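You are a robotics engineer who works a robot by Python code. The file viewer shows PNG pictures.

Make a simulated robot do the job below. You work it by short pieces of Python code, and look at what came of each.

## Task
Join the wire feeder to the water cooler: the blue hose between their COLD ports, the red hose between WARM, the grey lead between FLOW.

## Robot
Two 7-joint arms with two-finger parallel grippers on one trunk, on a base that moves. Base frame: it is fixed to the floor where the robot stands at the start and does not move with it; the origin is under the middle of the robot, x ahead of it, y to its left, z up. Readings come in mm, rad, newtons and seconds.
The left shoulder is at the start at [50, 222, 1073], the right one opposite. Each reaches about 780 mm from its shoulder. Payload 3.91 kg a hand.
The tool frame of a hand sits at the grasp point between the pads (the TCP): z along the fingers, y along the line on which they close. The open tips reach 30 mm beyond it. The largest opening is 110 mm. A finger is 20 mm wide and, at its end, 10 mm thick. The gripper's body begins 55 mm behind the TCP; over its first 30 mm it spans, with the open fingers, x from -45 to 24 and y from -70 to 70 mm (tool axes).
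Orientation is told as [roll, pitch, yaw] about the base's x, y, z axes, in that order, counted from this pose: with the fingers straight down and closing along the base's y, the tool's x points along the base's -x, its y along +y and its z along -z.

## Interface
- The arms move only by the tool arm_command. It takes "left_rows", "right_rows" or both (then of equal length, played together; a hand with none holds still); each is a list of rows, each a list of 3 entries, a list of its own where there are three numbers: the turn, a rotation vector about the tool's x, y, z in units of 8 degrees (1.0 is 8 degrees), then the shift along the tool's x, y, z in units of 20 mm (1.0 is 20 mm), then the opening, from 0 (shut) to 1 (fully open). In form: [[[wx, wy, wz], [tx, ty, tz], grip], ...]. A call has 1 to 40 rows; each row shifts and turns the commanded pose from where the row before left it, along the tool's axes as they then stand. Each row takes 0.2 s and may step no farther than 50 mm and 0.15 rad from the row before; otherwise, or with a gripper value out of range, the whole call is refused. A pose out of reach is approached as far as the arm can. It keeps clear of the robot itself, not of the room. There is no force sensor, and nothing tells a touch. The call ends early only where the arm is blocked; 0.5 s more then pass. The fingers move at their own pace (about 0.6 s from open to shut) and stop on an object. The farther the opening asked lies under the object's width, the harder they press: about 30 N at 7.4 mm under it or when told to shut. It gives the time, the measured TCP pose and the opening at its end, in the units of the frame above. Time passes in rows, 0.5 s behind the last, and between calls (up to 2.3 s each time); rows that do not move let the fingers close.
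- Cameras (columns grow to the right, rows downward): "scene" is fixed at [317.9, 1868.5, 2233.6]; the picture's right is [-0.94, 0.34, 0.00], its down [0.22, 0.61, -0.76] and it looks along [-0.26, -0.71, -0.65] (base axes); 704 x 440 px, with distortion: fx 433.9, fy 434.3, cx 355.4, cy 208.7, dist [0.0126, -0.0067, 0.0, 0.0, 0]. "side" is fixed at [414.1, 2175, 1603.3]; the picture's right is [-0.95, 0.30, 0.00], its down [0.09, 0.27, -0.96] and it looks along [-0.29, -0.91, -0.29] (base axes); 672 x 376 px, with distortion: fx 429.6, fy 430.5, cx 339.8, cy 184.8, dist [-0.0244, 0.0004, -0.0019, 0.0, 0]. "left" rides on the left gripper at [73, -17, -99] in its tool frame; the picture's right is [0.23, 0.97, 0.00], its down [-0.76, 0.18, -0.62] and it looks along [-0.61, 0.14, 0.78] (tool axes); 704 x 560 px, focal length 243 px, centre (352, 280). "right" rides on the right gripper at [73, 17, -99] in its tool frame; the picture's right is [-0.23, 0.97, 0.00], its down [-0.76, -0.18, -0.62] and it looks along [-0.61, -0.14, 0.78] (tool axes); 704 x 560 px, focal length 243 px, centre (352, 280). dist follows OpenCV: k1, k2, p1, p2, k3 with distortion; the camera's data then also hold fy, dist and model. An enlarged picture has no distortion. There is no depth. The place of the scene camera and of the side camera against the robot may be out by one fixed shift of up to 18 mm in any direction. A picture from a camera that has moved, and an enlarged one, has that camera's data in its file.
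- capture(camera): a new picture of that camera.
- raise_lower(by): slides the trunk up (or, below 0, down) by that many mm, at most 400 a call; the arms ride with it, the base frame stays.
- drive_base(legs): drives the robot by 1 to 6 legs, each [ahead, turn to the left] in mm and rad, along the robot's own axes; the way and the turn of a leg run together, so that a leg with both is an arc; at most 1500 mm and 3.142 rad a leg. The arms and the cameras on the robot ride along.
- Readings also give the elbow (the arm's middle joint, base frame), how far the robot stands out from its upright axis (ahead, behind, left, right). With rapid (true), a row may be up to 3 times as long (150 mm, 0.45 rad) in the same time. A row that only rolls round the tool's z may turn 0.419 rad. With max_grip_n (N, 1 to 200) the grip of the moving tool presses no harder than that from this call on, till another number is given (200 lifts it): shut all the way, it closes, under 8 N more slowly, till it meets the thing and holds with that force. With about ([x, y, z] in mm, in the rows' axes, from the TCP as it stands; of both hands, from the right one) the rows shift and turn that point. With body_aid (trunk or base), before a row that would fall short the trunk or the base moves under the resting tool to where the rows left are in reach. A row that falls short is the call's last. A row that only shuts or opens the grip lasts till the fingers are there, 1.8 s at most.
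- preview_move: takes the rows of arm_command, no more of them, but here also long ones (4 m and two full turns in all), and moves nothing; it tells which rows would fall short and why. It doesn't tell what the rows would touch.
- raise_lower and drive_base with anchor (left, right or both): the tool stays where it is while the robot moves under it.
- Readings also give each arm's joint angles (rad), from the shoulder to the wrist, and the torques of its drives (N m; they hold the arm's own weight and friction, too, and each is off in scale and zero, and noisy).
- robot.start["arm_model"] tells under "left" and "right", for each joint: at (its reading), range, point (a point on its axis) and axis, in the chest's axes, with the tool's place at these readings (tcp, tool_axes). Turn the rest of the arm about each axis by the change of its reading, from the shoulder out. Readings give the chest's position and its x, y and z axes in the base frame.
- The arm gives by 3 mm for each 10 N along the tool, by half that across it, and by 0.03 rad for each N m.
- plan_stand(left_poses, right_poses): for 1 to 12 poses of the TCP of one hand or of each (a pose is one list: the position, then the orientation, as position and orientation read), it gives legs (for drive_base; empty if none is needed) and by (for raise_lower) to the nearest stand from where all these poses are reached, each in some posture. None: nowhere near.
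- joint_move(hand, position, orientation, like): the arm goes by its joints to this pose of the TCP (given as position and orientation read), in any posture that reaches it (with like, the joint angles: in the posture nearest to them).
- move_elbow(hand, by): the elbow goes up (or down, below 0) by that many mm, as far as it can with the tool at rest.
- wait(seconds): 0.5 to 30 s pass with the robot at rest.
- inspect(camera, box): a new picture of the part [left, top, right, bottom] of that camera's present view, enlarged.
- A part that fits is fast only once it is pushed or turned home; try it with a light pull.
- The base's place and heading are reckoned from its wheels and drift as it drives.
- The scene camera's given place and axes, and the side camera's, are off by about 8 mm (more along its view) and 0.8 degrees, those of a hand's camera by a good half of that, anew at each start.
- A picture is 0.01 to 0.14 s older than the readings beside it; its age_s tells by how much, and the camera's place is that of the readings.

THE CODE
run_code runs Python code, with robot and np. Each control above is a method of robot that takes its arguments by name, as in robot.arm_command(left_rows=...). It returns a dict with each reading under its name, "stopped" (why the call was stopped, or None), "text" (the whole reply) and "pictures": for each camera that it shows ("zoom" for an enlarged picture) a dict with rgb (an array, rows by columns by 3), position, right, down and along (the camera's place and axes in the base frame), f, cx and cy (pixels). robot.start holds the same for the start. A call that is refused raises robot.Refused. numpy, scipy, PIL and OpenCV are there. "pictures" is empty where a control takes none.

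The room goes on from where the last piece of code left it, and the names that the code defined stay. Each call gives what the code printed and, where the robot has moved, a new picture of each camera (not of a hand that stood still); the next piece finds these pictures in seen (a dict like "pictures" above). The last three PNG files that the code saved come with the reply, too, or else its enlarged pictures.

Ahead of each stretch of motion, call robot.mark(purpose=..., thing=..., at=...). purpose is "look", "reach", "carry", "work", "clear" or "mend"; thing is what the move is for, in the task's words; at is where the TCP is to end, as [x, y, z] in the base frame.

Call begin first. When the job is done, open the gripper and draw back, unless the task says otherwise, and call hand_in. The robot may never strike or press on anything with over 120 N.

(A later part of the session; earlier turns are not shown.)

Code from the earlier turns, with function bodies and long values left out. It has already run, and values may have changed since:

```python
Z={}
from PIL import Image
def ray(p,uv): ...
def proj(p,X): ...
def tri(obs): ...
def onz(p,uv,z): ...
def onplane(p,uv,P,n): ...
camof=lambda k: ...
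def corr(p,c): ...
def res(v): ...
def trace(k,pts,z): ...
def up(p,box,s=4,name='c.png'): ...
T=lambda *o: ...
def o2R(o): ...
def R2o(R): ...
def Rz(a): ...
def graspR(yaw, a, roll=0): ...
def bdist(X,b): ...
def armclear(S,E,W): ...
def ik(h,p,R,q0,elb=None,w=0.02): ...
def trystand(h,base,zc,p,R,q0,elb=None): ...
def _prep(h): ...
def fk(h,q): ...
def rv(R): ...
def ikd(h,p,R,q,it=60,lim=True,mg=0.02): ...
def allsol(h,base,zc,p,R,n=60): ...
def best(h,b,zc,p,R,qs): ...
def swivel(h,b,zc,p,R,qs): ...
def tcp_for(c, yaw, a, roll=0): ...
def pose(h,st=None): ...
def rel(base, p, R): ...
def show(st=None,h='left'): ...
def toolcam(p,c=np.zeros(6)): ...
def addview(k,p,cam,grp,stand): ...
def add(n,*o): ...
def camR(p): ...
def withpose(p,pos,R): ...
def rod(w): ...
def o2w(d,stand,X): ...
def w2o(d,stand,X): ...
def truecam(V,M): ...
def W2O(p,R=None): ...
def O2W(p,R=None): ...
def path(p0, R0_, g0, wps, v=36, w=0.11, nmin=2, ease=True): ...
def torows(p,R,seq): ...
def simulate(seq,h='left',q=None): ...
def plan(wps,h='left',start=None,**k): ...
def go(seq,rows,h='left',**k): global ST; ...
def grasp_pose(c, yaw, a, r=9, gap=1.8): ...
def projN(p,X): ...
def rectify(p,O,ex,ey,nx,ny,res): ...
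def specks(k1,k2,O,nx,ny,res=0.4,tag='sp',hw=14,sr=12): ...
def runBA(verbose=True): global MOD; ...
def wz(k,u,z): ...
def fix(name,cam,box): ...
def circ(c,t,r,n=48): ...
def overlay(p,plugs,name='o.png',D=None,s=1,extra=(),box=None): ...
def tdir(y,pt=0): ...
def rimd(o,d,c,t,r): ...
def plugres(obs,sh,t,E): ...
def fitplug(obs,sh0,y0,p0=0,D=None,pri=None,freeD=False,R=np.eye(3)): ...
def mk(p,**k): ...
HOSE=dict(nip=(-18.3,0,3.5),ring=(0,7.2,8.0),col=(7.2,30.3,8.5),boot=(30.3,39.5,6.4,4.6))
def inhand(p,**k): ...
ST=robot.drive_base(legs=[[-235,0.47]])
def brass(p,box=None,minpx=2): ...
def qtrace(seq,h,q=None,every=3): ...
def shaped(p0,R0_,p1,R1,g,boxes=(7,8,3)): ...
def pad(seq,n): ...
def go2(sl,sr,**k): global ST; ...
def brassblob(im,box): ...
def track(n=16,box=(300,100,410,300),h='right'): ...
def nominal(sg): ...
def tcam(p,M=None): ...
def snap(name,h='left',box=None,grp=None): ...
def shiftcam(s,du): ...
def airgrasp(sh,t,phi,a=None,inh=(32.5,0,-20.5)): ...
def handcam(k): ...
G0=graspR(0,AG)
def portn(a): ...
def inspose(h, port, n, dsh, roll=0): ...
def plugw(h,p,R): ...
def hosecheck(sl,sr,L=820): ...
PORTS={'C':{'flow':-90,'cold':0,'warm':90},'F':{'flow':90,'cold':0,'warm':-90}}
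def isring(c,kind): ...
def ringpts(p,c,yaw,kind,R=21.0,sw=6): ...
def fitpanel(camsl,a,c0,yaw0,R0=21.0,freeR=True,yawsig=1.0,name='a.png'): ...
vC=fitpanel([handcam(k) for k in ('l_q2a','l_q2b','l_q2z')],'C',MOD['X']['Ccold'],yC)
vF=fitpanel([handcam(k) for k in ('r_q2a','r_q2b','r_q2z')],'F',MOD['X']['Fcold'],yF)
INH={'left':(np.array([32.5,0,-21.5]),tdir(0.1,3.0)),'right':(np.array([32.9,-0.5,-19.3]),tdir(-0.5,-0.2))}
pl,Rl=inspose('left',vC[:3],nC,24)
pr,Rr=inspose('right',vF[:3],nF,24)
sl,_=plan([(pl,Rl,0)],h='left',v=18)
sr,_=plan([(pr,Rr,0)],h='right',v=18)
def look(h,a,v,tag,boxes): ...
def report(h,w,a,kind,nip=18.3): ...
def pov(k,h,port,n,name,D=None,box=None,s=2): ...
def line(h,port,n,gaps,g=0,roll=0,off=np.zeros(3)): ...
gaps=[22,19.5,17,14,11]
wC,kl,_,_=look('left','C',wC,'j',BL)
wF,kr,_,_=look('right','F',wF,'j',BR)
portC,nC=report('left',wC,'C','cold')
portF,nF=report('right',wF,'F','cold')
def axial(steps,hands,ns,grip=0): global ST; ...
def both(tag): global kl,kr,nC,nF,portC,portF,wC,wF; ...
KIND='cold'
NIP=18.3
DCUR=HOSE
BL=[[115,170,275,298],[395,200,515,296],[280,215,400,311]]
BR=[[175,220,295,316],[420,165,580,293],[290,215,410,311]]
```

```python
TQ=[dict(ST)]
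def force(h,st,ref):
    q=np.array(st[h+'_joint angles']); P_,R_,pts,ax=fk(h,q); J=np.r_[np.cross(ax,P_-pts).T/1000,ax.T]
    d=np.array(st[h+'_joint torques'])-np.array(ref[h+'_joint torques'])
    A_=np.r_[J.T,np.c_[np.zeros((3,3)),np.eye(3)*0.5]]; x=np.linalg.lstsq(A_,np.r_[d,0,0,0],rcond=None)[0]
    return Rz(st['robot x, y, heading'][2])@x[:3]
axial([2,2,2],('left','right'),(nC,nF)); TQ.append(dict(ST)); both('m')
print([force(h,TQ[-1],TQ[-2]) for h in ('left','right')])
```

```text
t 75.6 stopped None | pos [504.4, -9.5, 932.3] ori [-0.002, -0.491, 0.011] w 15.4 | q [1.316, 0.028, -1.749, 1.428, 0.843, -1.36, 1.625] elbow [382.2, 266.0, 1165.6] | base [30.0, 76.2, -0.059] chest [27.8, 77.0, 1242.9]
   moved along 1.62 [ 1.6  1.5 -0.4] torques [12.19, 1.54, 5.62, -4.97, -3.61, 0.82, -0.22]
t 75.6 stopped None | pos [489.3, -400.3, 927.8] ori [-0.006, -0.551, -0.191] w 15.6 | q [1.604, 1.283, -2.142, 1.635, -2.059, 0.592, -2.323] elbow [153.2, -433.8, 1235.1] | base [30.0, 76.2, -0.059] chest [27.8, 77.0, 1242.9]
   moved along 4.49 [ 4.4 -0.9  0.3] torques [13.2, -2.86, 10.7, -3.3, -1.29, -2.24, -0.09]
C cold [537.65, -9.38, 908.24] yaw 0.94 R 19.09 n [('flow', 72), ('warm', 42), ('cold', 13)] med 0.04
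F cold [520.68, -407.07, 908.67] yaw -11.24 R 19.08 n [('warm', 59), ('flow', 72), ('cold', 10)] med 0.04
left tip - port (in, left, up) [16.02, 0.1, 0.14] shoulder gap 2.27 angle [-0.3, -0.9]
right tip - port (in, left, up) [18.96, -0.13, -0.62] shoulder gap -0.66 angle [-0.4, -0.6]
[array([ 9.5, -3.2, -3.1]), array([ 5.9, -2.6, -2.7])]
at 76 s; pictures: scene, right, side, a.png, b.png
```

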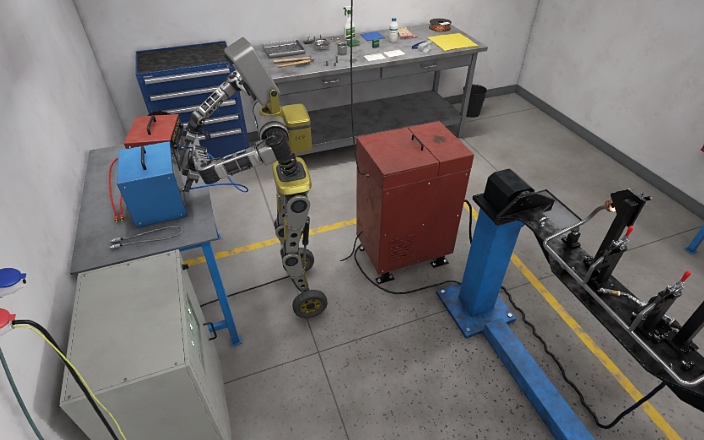

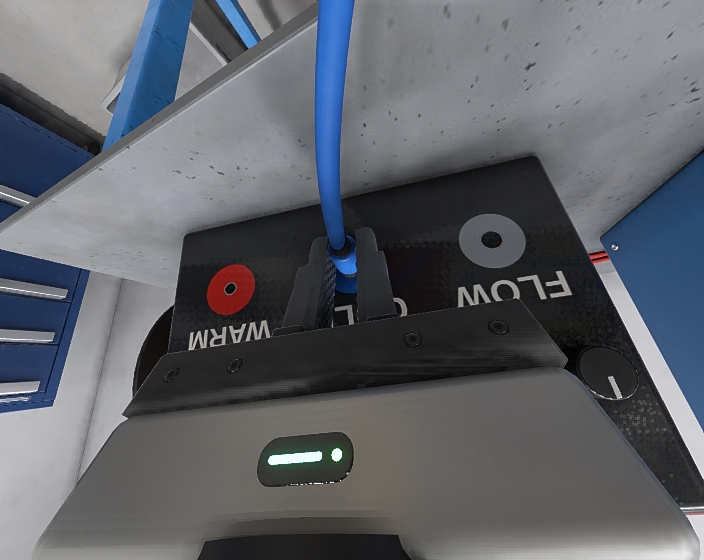

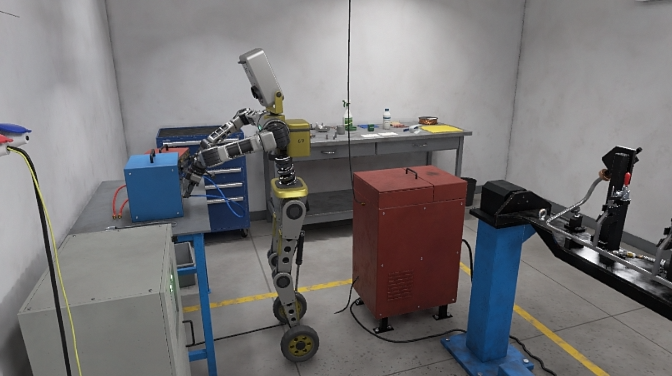

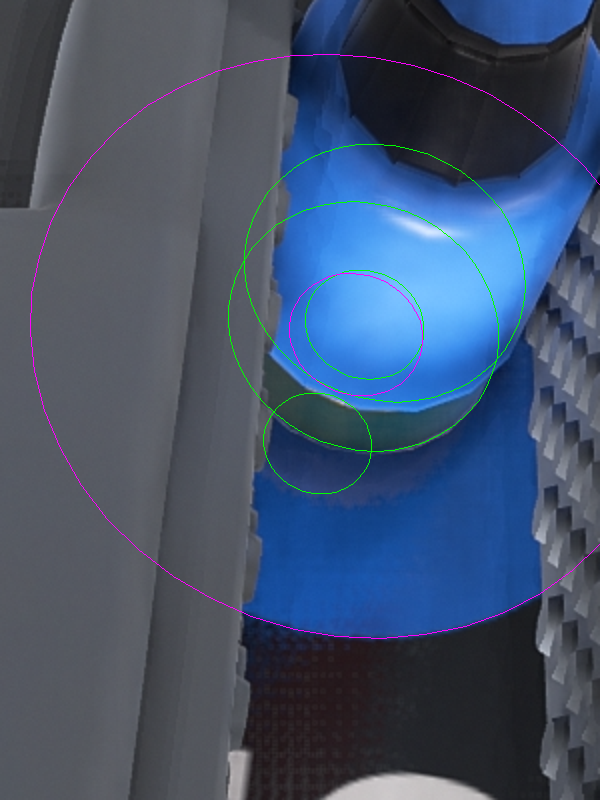

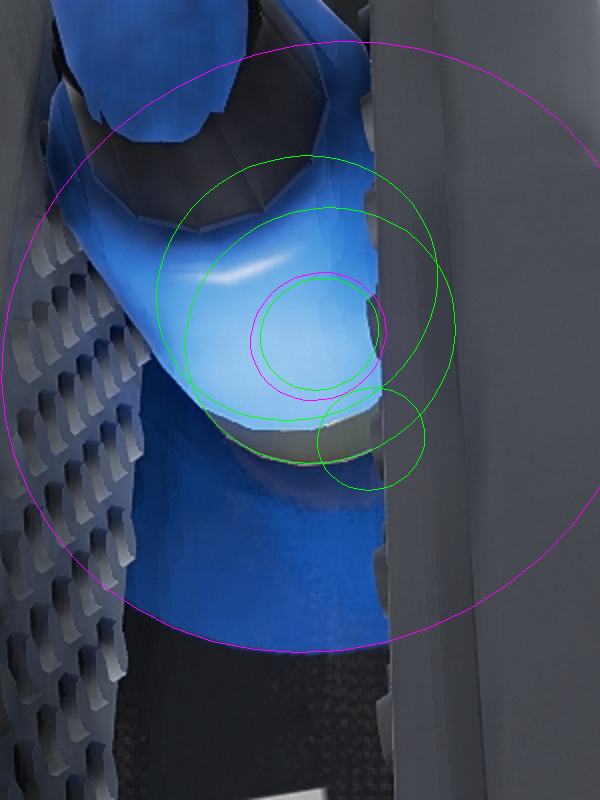

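```python
axial([2.5,2.5],('left',),(nC,)); TQ.append(dict(ST)); both('n')
print([force(h,TQ[-1],TQ[-2]) for h in ('left','right')])
```

```text
t 76.3 stopped None | pos [504.7, -9.6, 932.5] ori [0.003, -0.481, 0.01] w 15.4 | q [1.316, 0.026, -1.745, 1.419, 0.853, -1.358, 1.613] elbow [380.1, 266.1, 1168.1] | base [30.1, 76.2, -0.059] chest [27.3, 77.0, 1242.9]
   moved along 0.3 [ 0.3 -0.1  0.2] torques [13.66, 3.31, 6.05, -7.07, -5.04, 1.23, -0.18]
C cold [537.59, -9.08, 908.24] yaw 0.89 R 19.07 n [('flow', 72), ('warm', 43), ('cold', 13)] med 0.02
F cold [520.68, -406.94, 908.61] yaw -11.21 R 19.08 n [('warm', 59), ('flow', 72), ('cold', 10)] med 0.03
left tip - port (in, left, up) [16.14, -0.11, -0.15] shoulder gap 2.16 angle [-0.1, -1.4]
right tip - port (in, left, up) [18.94, -0.18, -0.65] shoulder gap -0.65 angle [-0.3, -0.7]
[array([ 7.7, -1.4, -2.4]), array([0. , 0.4, 0.2])]
at 76 s; pictures: scene, side, a.png, b.png
```

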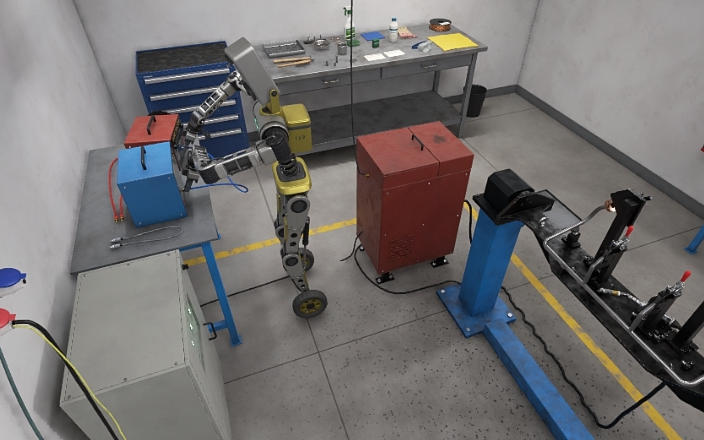

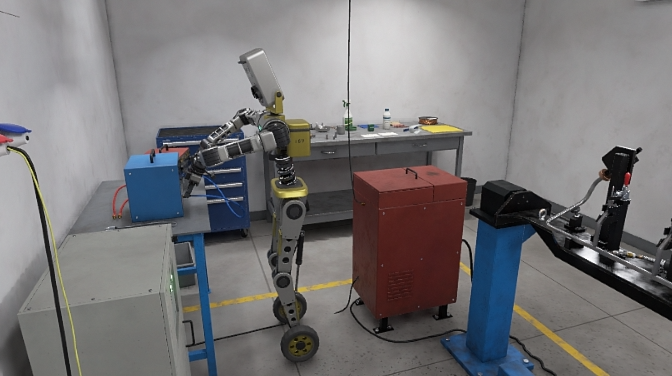

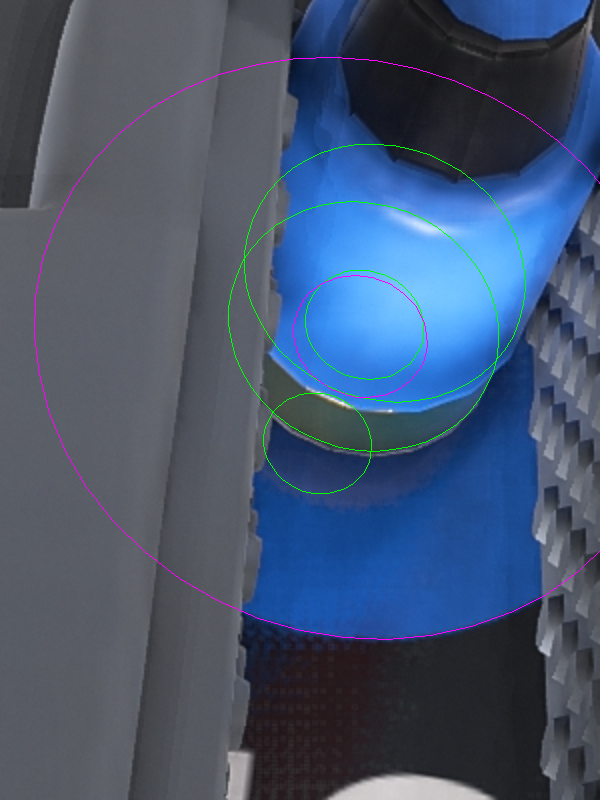

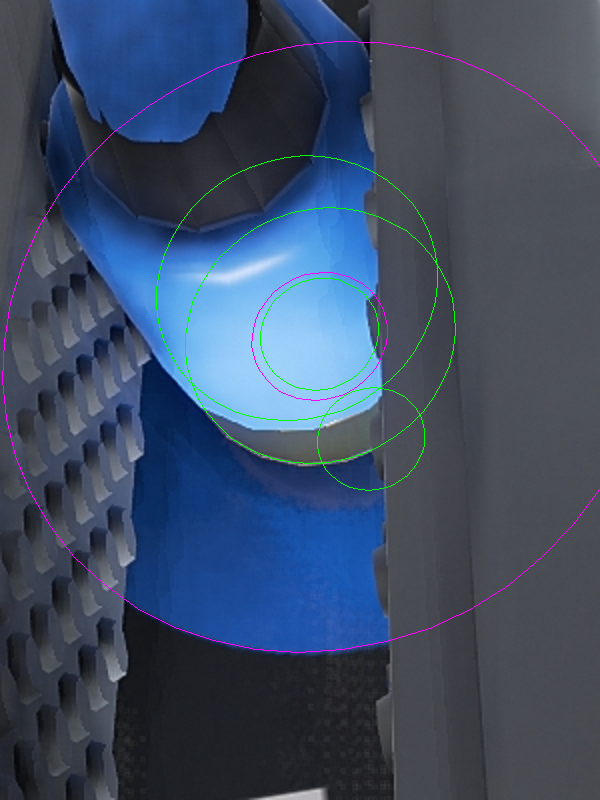

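```python
robot.mark(purpose='work',thing='light pull on the blue hose plugs',at=pose('left')[0].tolist())
axial({'left':[-7,-7,-4.5,-4.5],'right':[-4,-4,-3.5,-3]},('left','right'),(nC,nF)); TQ.append(dict(ST)); both('p')
print([force(h,TQ[-1],TQ[-2]) for h in ('left','right')])
s2=fix('sd_z','side',[150,160,262,223])
```

```text
t 77.4 stopped None | pos [504.7, -10.1, 931.6] ori [-0.005, -0.513, 0.017] w 15.4 | q [1.309, 0.038, -1.751, 1.471, 0.799, -1.375, 1.663] elbow [380.3, 270.9, 1162.4] | base [30.8, 76.0, -0.059] chest [33.9, 75.1, 1243.6]
   moved along -0.01 [ 0.  -0.5 -0.9] torques [6.06, -3.16, 3.12, 3.47, 1.07, -0.16, 0.03]
t 77.4 stopped None | pos [489.4, -400.0, 926.2] ori [-0.004, -0.565, -0.19] w 15.6 | q [1.6, 1.311, -2.133, 1.672, -2.117, 0.59, -2.283] elbow [146.5, -434.9, 1233.7] | base [30.8, 76.0, -0.059] chest [33.9, 75.1, 1243.6]
   moved along 0.04 [ 0.1  0.3 -1.6] torques [6.73, 0.33, 5.05, 1.32, 0.09, -0.21, -0.14]
C cold [538.56, -9.67, 908.81] yaw 0.94 R 19.07 n [('flow', 72), ('warm', 41), ('cold', 12)] med 0.02
F cold [521.14, -406.56, 907.69] yaw -11.31 R 19.09 n [('warm', 58), ('flow', 72), ('cold', 11)] med 0.03
left tip - port (in, left, up) [15.93, -0.03, -0.04] shoulder gap 2.37 angle [-0.0, 0.4]
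right tip - port (in, left, up) [18.91, -0.24, -0.52] shoulder gap -0.61 angle [-0.2, 0.2]
[array([-38.8,  13.1,  10.1]), array([-24.3,   6.5,   2.7])]
at 77 s; pictures: scene, side, a.png, b.png
```

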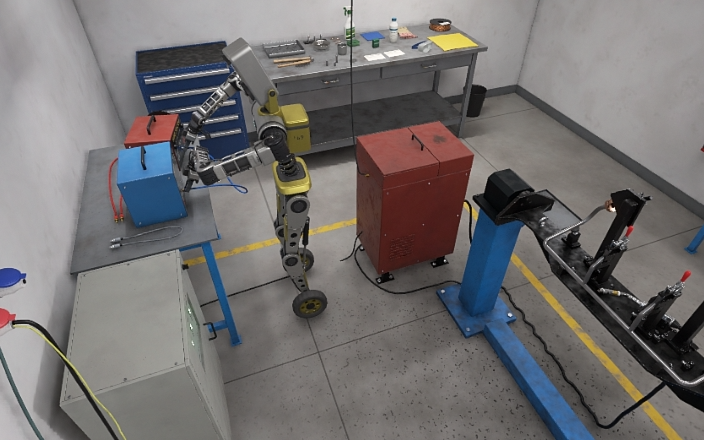

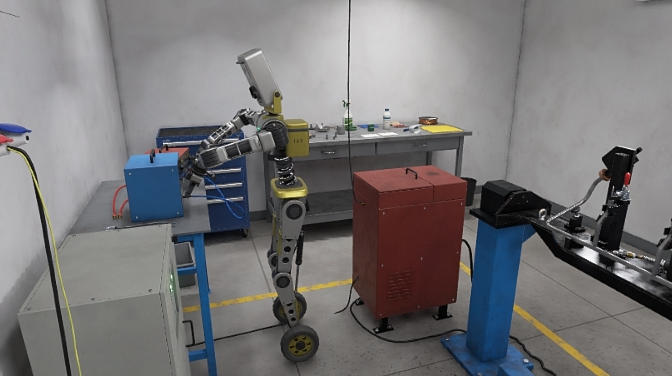

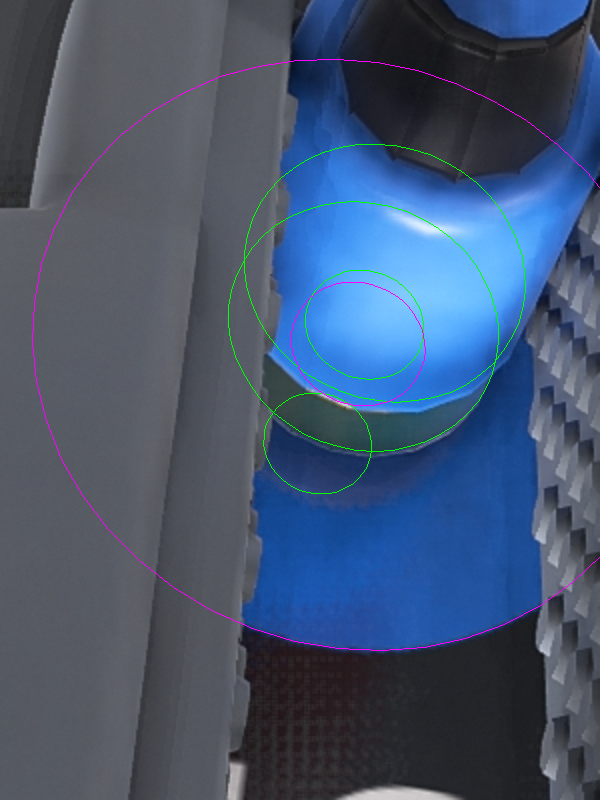

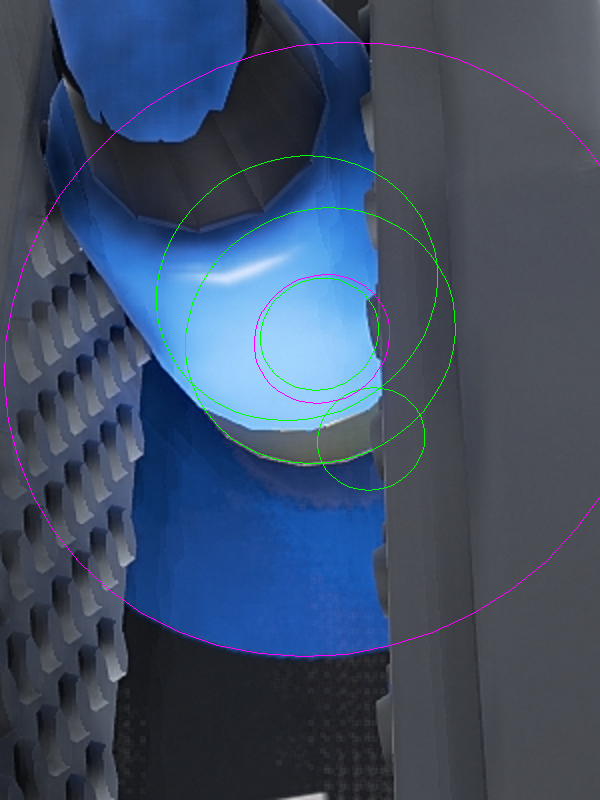

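```python
axial({'left':[-2.5,-2.5],'right':[-2.5,-2.5]},('left','right'),(nC,nF)); TQ.append(dict(ST)); both('q')
print([force(h,TQ[-1],TQ[-2]) for h in ('left','right')])
im=Image.fromarray(Z['sd_z']['rgb']).crop((130,80,380,260)).resize((1000,720),Image.BICUBIC); im.save('c.png')
```

```text
t 78.1 stopped None | pos [500.3, -10.1, 931.6] ori [-0.004, -0.518, 0.017] w 15.4 | q [1.307, 0.042, -1.752, 1.487, 0.789, -1.384, 1.676] elbow [381.3, 271.4, 1163.6] | base [30.3, 76.1, -0.059] chest [34.4, 74.9, 1243.6]
   moved along -4.4 [-4.4  0.   0. ] torques [5.59, -3.34, 3.5, 4.36, 1.67, -0.3, -0.05]
t 78.1 stopped None | pos [484.5, -399.4, 926.1] ori [-0.006, -0.569, -0.187] w 15.6 | q [1.599, 1.325, -2.129, 1.691, -2.136, 0.592, -2.272] elbow [142.0, -438.6, 1233.2] | base [30.3, 76.1, -0.059] chest [34.4, 74.9, 1243.6]
   moved along -4.92 [-4.9  0.6 -0.1] torques [6.63, 0.77, 3.86, 2.12, 0.52, 0.37, -0.15]
C cold [537.41, -9.5, 909.11] yaw 0.89 R 19.04 n [('flow', 72), ('warm', 40), ('cold', 15)] med 0.03
F cold [519.98, -406.8, 907.73] yaw -11.16 R 19.08 n [('warm', 57), ('flow', 72), ('cold', 12)] med 0.03
left tip - port (in, left, up) [12.79, -0.09, -0.09] shoulder gap 5.51 angle [0.1, 0.7]
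right tip - port (in, left, up) [15.16, -0.13, -0.45] shoulder gap 3.14 angle [-0.2, 0.4]
[array([-3.1,  2. ,  2.2]), array([-4.4,  1.4,  2.9])]
at 78 s; pictures: scene, right, left, side, a.png, b.png, c.png
```

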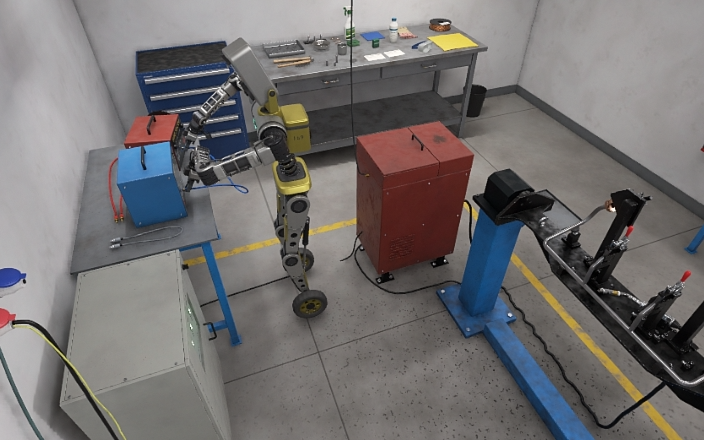

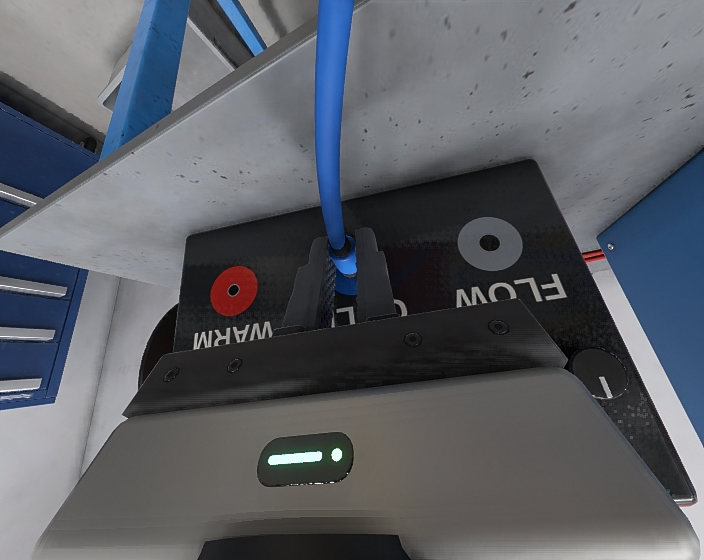

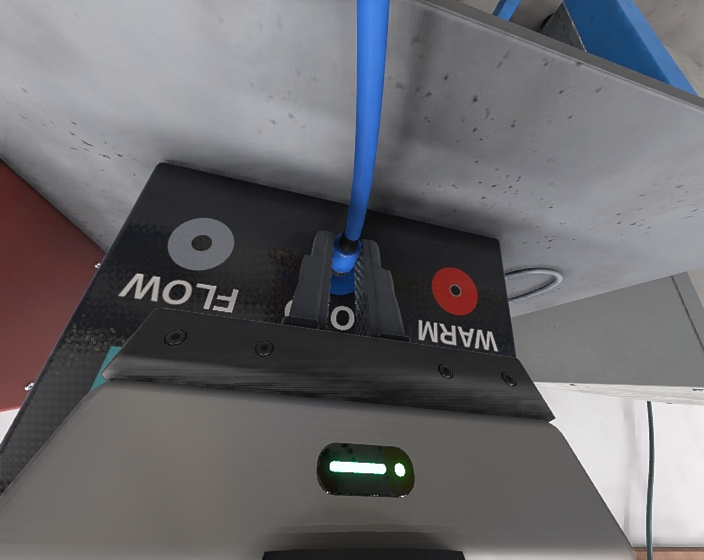

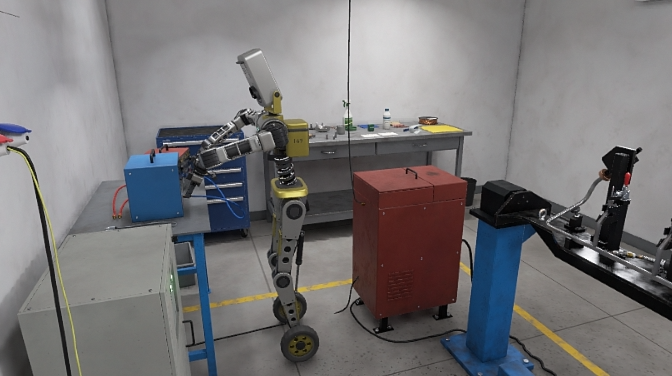

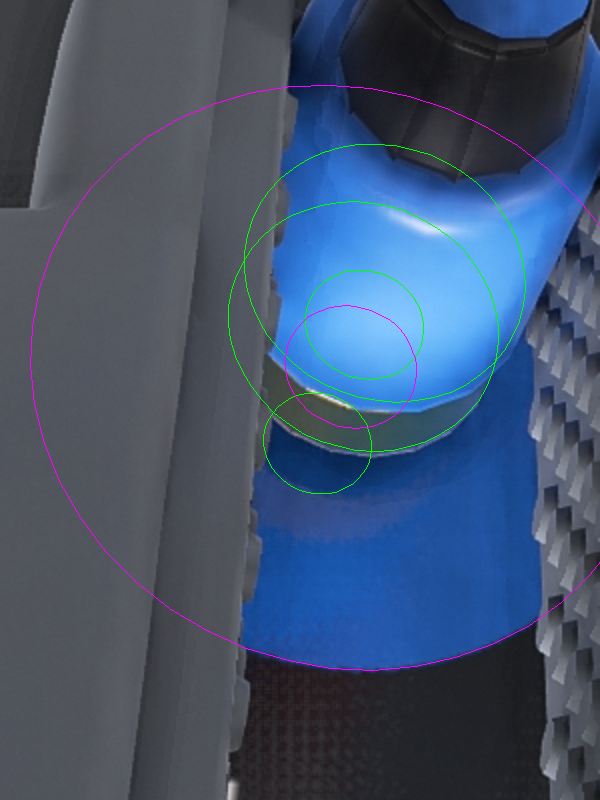

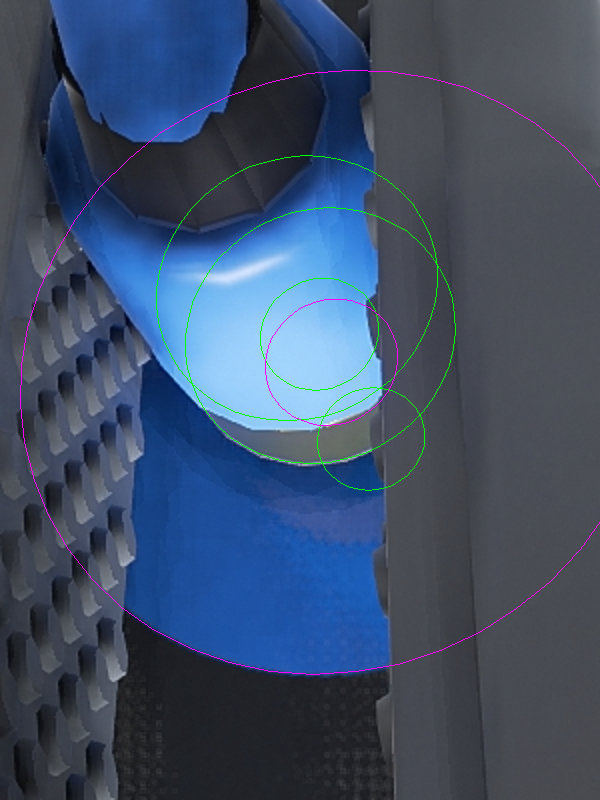

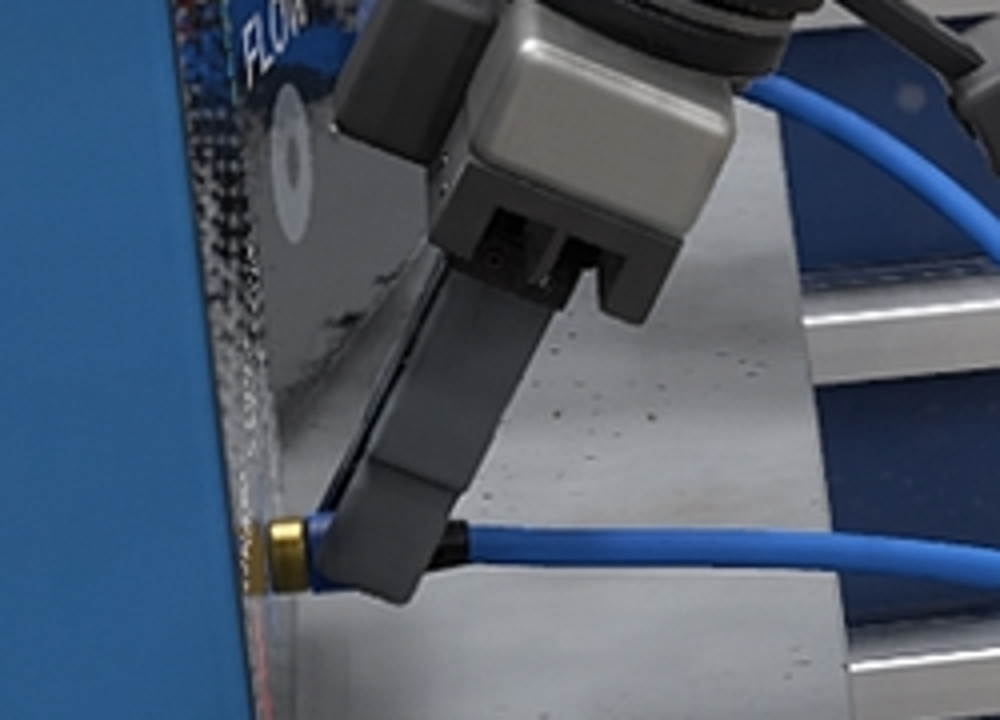

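```python
def push(h,n,steps,pitch=0.0,side=0.0,down=0.0):
    p,R=pose(h); n=W2O(np.zeros(3),np.eye(3))[1]@n; ey=np.cross([0,0,1],n); rows=[]
    sh,t=INH[h]; c=G0.T@(sh-20*t)
    for s in steps:
        w=R.T@(-ey)*np.radians(pitch*s); d=R.T@(n+side*ey+[0,0,down])*s-np.cross(w,c)
        rows.append([(w/np.radians(8)).tolist(),(d/20).tolist(),0])
    return rows
def send(**kw):
    global ST
    P0={h:pose(h)[0] for h in ('left','right')}; prev=ST
    ST=robot.arm_command(**kw); TQ.append(dict(ST))
    for h,n in (('left',nC),('right',nF)):
        if h+'_rows' in kw: show(h=h)
        d=pose(h)[0]-P0[h]; print('  ',h,'moved along',round(float(d@n),2),d,'dF',force(h,ST,prev),'tq',ST[h+'_joint torques'])
robot.mark(purpose='work',thing='press the blue hose plugs home',at=(pose('left')[0]+4*nC).tolist())
send(left_rows=push('left',nC,[8,8,8,6,4,3,2],pitch=0.07,side=0.12,down=0.1),right_rows=push('right',nF,[6,6,5,3,0,0,0],pitch=0.07))
both('r')
```

```text
t 79.9 stopped None | pos [507.5, -9.3, 934.6] ori [0.0, -0.491, 0.002] w 15.5 | q [1.318, 0.031, -1.749, 1.419, 0.845, -1.344, 1.606] elbow [380.1, 267.3, 1166.2] | base [30.1, 76.1, -0.059] chest [27.3, 76.0, 1244.0]
   left moved along 7.21 [7.2 0.8 3. ] dF [51.4 -9.5 -7.8] tq [18.73, 8.47, 7.11, -10.6, -8.01, 0.17, -0.2]
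t 79.9 stopped None | pos [489.5, -400.3, 925.9] ori [-0.001, -0.572, -0.19] w 15.6 | q [1.583, 1.29, -2.126, 1.642, -2.103, 0.574, -2.29] elbow [150.7, -435.3, 1234.7] | base [30.1, 76.1, -0.059] chest [27.3, 76.0, 1244.0]
   right moved along 5.08 [ 5.  -0.9 -0.2] dF [23.2 -7.9 -1.5] tq [13.71, -1.73, 10.43, -2.86, -1.41, -2.0, -0.07]
C cold [537.46, -9.39, 910.28] yaw 0.97 R 19.08 n [('flow', 72), ('warm', 44), ('cold', 12)] med 0.02
F cold [521.32, -406.8, 907.72] yaw -11.19 R 19.09 n [('warm', 57), ('flow', 72), ('cold', 11)] med 0.02
left tip - port (in, left, up) [19.31, -0.11, 0.4] shoulder gap -1.02 angle [-0.8, -0.9]
right tip - port (in, left, up) [18.98, -0.23, -0.49] shoulder gap -0.68 angle [-0.2, 0.6]
at 80 s; pictures: scene, right, left, side, a.png, b.png
```

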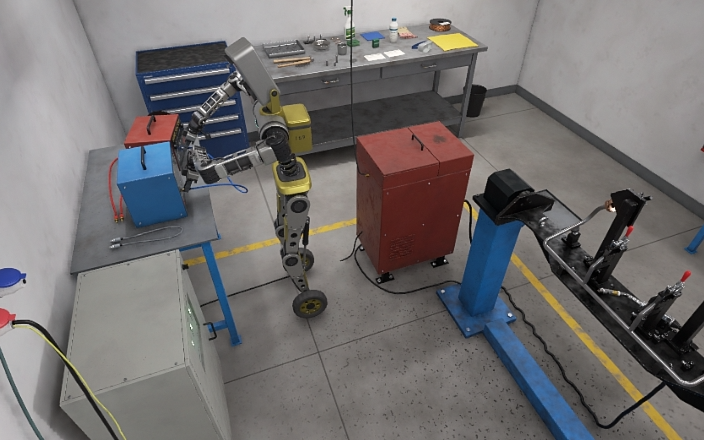

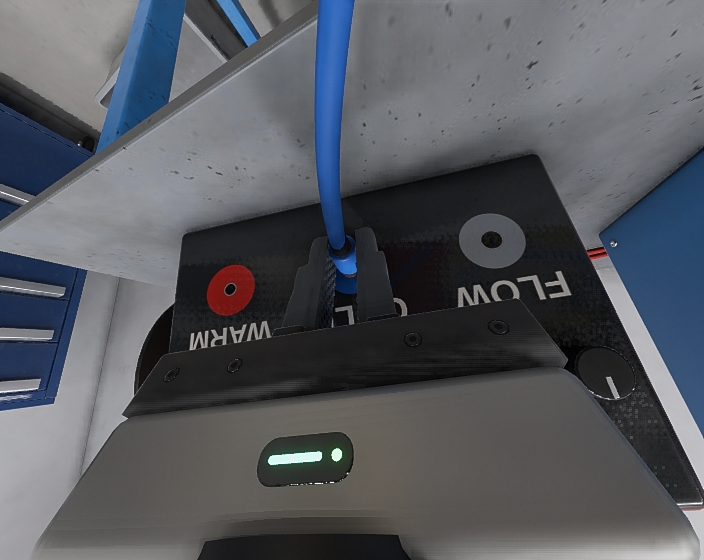

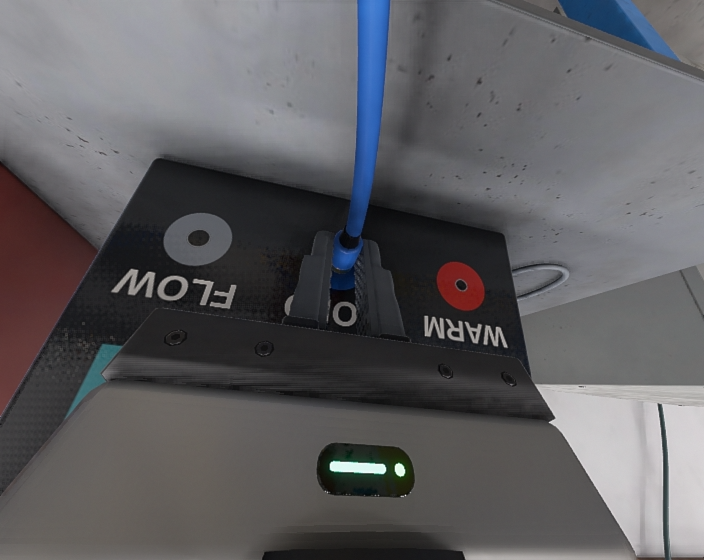

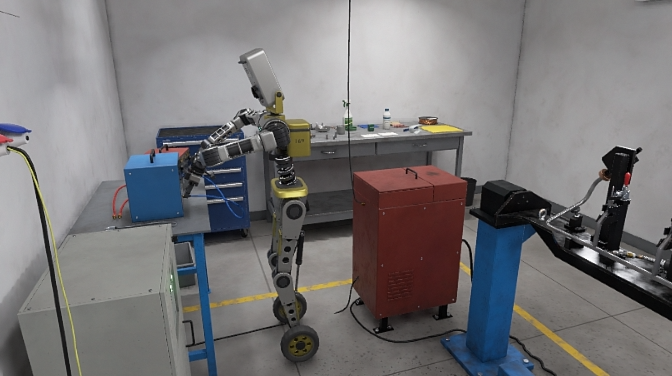

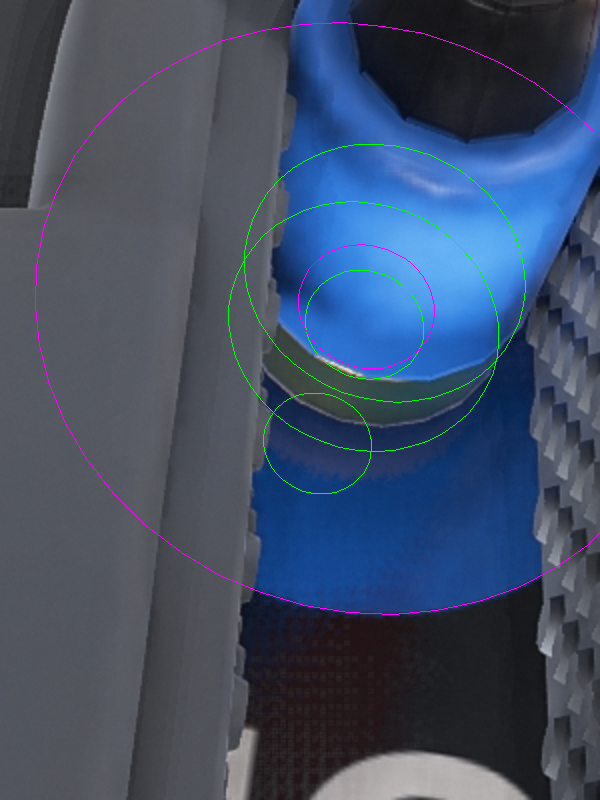

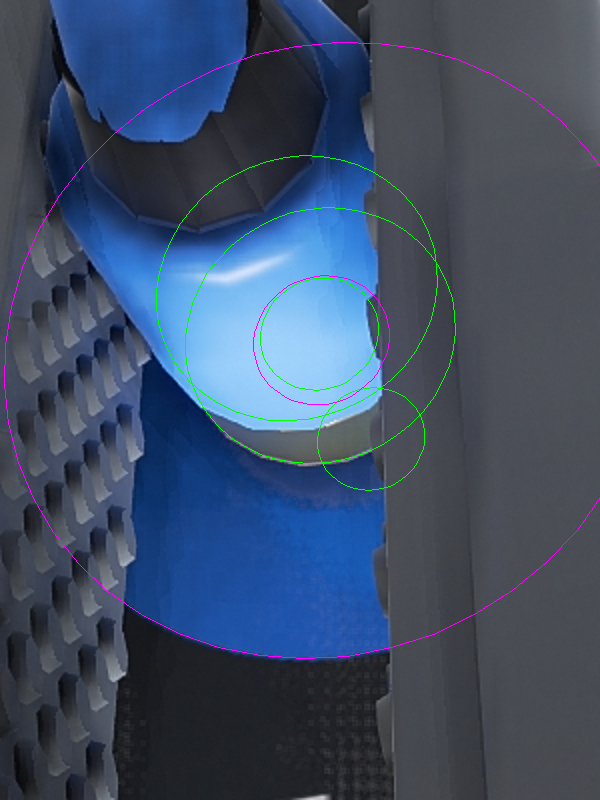

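```python
robot.mark(purpose='work',thing='light pull on the blue hose plug',at=pose('left')[0].tolist())
send(left_rows=push('left',nC,[-8,-8,-8,-5,-3,-2],pitch=0.07,side=0.12,down=0.1),right_rows=push('right',nF,[-3,-3,-3,-1,0,0],pitch=0.07))
both('s')
```

```text
t 81.5 stopped None | pos [504.8, -10.1, 932.4] ori [-0.005, -0.523, 0.01] w 15.4 | q [1.306, 0.04, -1.751, 1.47, 0.784, -1.374, 1.66] elbow [381.7, 271.3, 1162.4] | base [30.4, 76.1, -0.059] chest [32.3, 74.7, 1243.5]
   left moved along -2.71 [-2.7 -0.8 -2.2] dF [-52.3  10.5   9. ] tq [5.63, -3.04, 3.28, 4.41, 1.72, -0.45, 0.02]
t 81.5 stopped None | pos [489.5, -400.2, 926.0] ori [-0.007, -0.571, -0.189] w 15.6 | q [1.585, 1.309, -2.119, 1.669, -2.129, 0.588, -2.276] elbow [146.4, -435.1, 1237.0] | base [30.4, 76.1, -0.059] chest [32.3, 74.7, 1243.5]
   right moved along -0.02 [0.  0.1 0.1] dF [-11.4   5.5  -3.6] tq [8.13, -1.01, 6.59, 0.33, -0.35, -0.9, -0.08]
C cold [537.8, -10.0, 909.37] yaw 0.85 R 19.08 n [('flow', 72), ('warm', 43), ('cold', 15)] med 0.02
F cold [521.27, -406.91, 907.76] yaw -11.25 R 19.08 n [('warm', 58), ('flow', 72), ('cold', 11)] med 0.02
left tip - port (in, left, up) [17.01, -0.04, 0.7] shoulder gap 1.28 angle [-0.3, 1.0]
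right tip - port (in, left, up) [18.98, -0.2, -0.47] shoulder gap -0.68 angle [-0.3, 0.5]
at 81 s; pictures: scene, left, side, a.png, b.png
```

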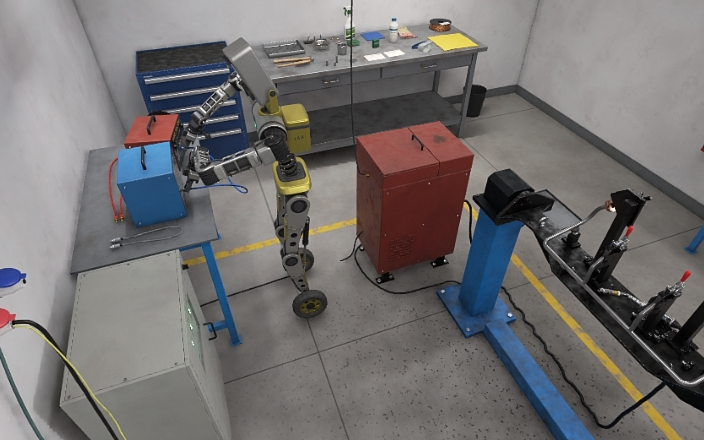

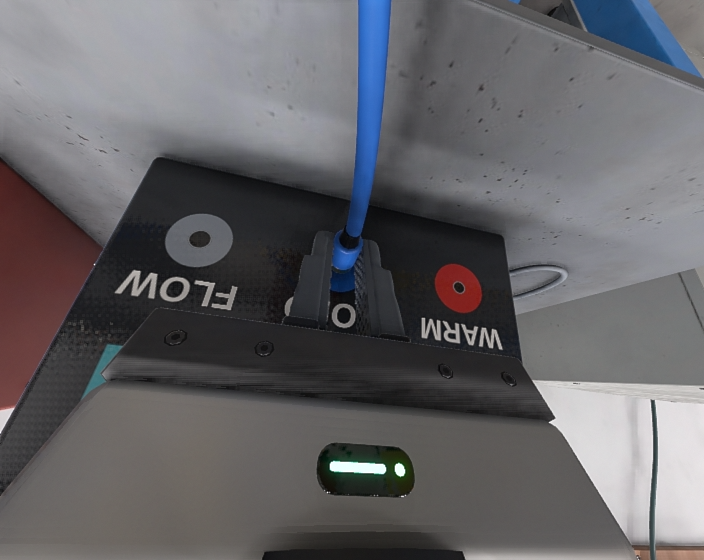

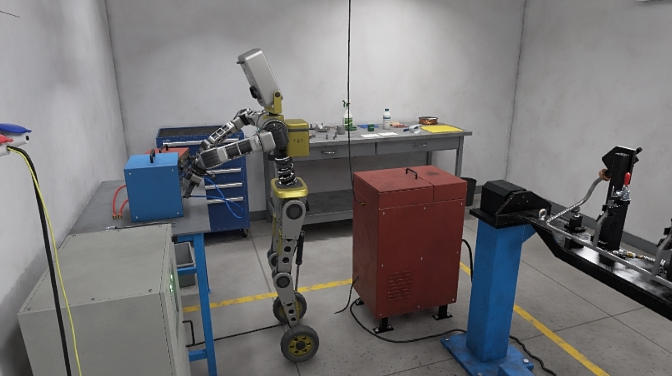

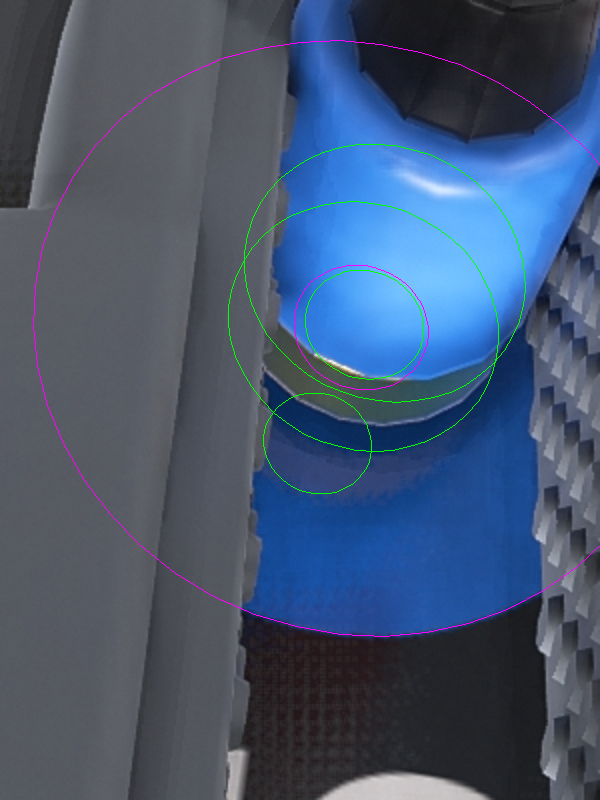

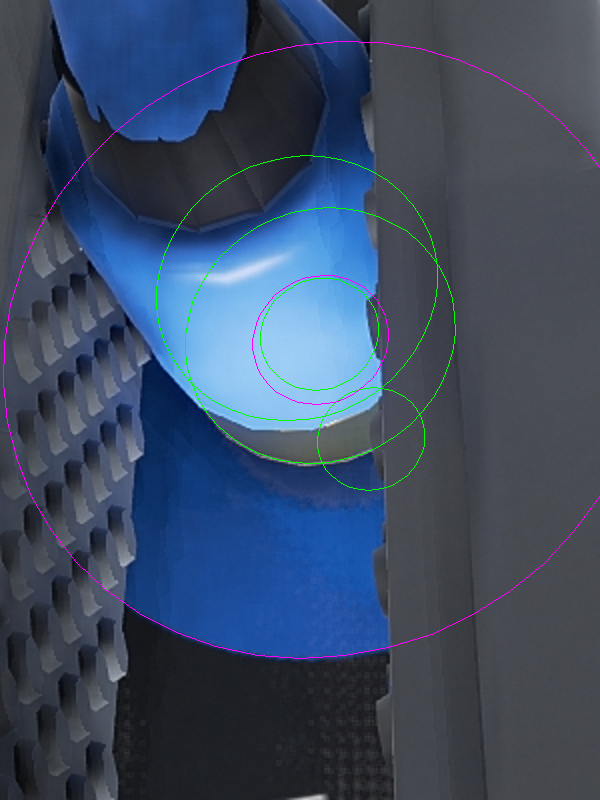

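```python
robot.mark(purpose='work',thing='press the blue hose plug home',at=(pose('left')[0]+2.5*nC).tolist())
send(left_rows=push('left',nC,[7,7,5,3,0,0,-6,-6,-1.5],pitch=0.05,side=0.08,down=0.05))
both('t')
s1=fix('sc_red','scene',[70,150,190,240]); 
```

```text
t 83.5 stopped None | pos [506.7, -9.3, 931.7] ori [-0.005, -0.517, 0.01] w 15.4 | q [1.312, 0.038, -1.752, 1.456, 0.801, -1.361, 1.648] elbow [377.6, 266.7, 1165.3] | base [30.4, 76.1, -0.059] chest [31.4, 76.4, 1242.7]
   left moved along 1.91 [ 1.9  0.8 -0.7] dF [13.9 -6.3 -5.6] tq [7.74, -1.1, 3.64, 0.39, -0.42, -0.21, 0.06]
   right moved along -0.1 [-0.1  0.  -0.1] dF [ 1.2 -0.3  0.5] tq [8.76, -1.28, 6.26, 0.13, -0.13, -0.8, -0.16]
C cold [537.36, -9.25, 908.36] yaw 0.88 R 19.08 n [('flow', 72), ('warm', 43), ('cold', 13)] med 0.02
F cold [521.21, -406.91, 907.69] yaw -11.22 R 19.09 n [('warm', 58), ('flow', 72), ('cold', 12)] med 0.03
left tip - port (in, left, up) [19.22, -0.03, 0.7] shoulder gap -0.92 angle [-0.3, 0.6]
right tip - port (in, left, up) [18.95, -0.17, -0.46] shoulder gap -0.65 angle [-0.3, 0.6]
at 84 s; pictures: scene, side, a.png, b.png
```

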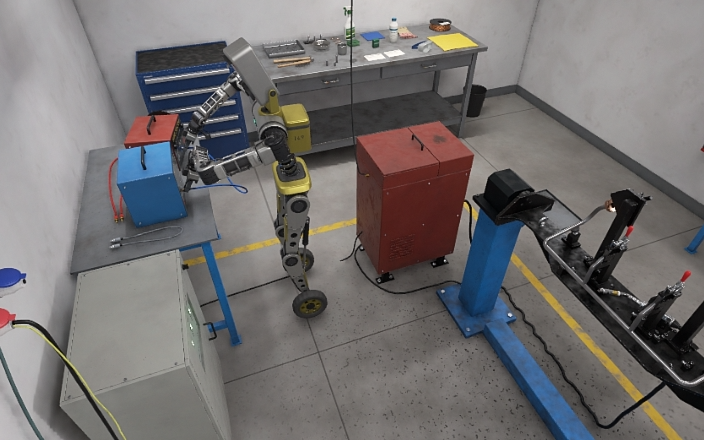

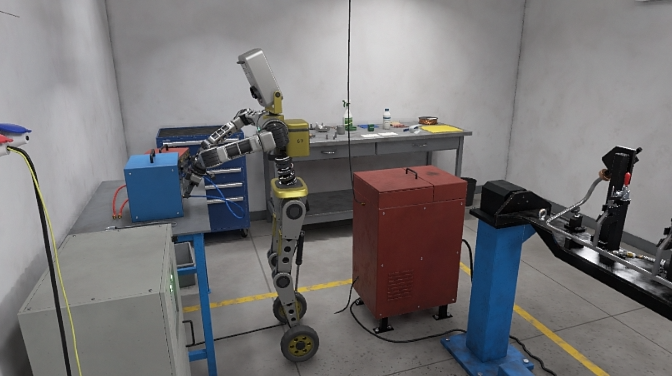

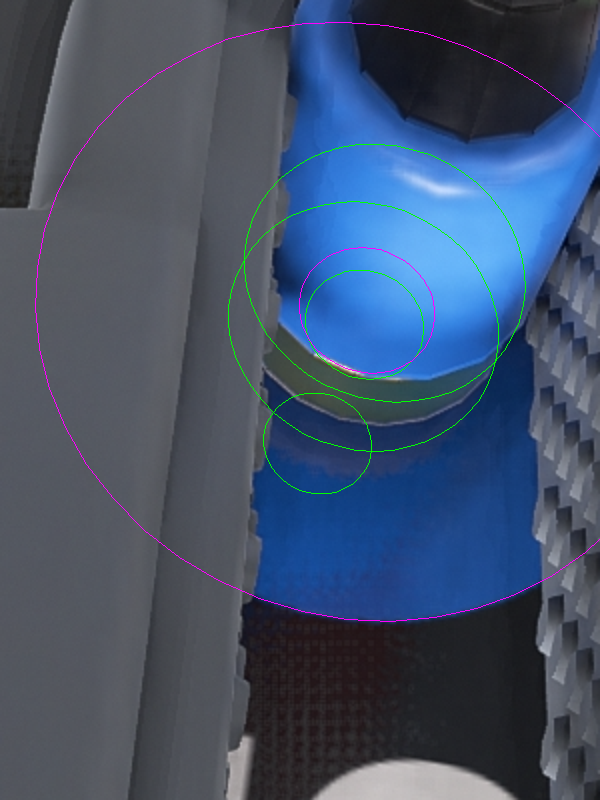

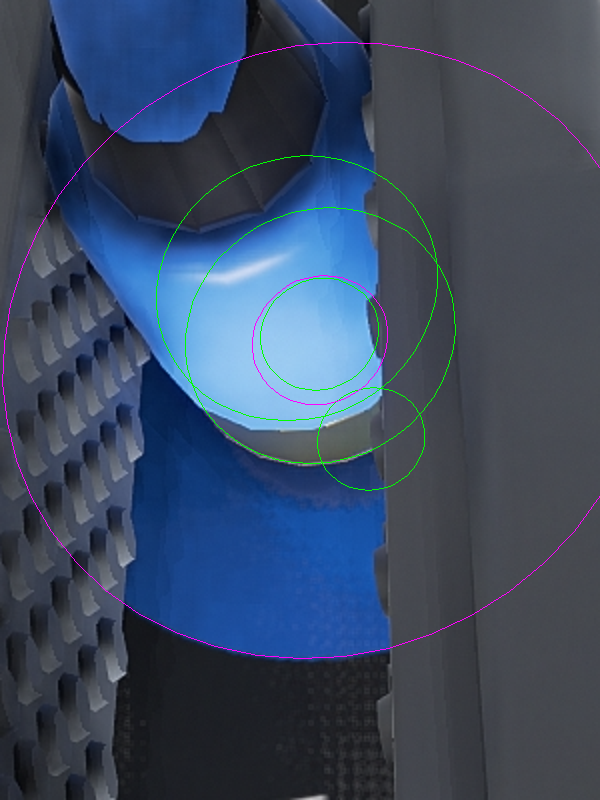

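```python
s1=fix('sc_red','scene',[70,150,190,240]); s2=fix('sd_red','side',[70,170,182,233]); s3=fix('sc_bl','scene',[160,120,320,240])
```

```text
at 84 s; pictures: 246_zoom.png, 247_zoom.png, 248_zoom.png
```

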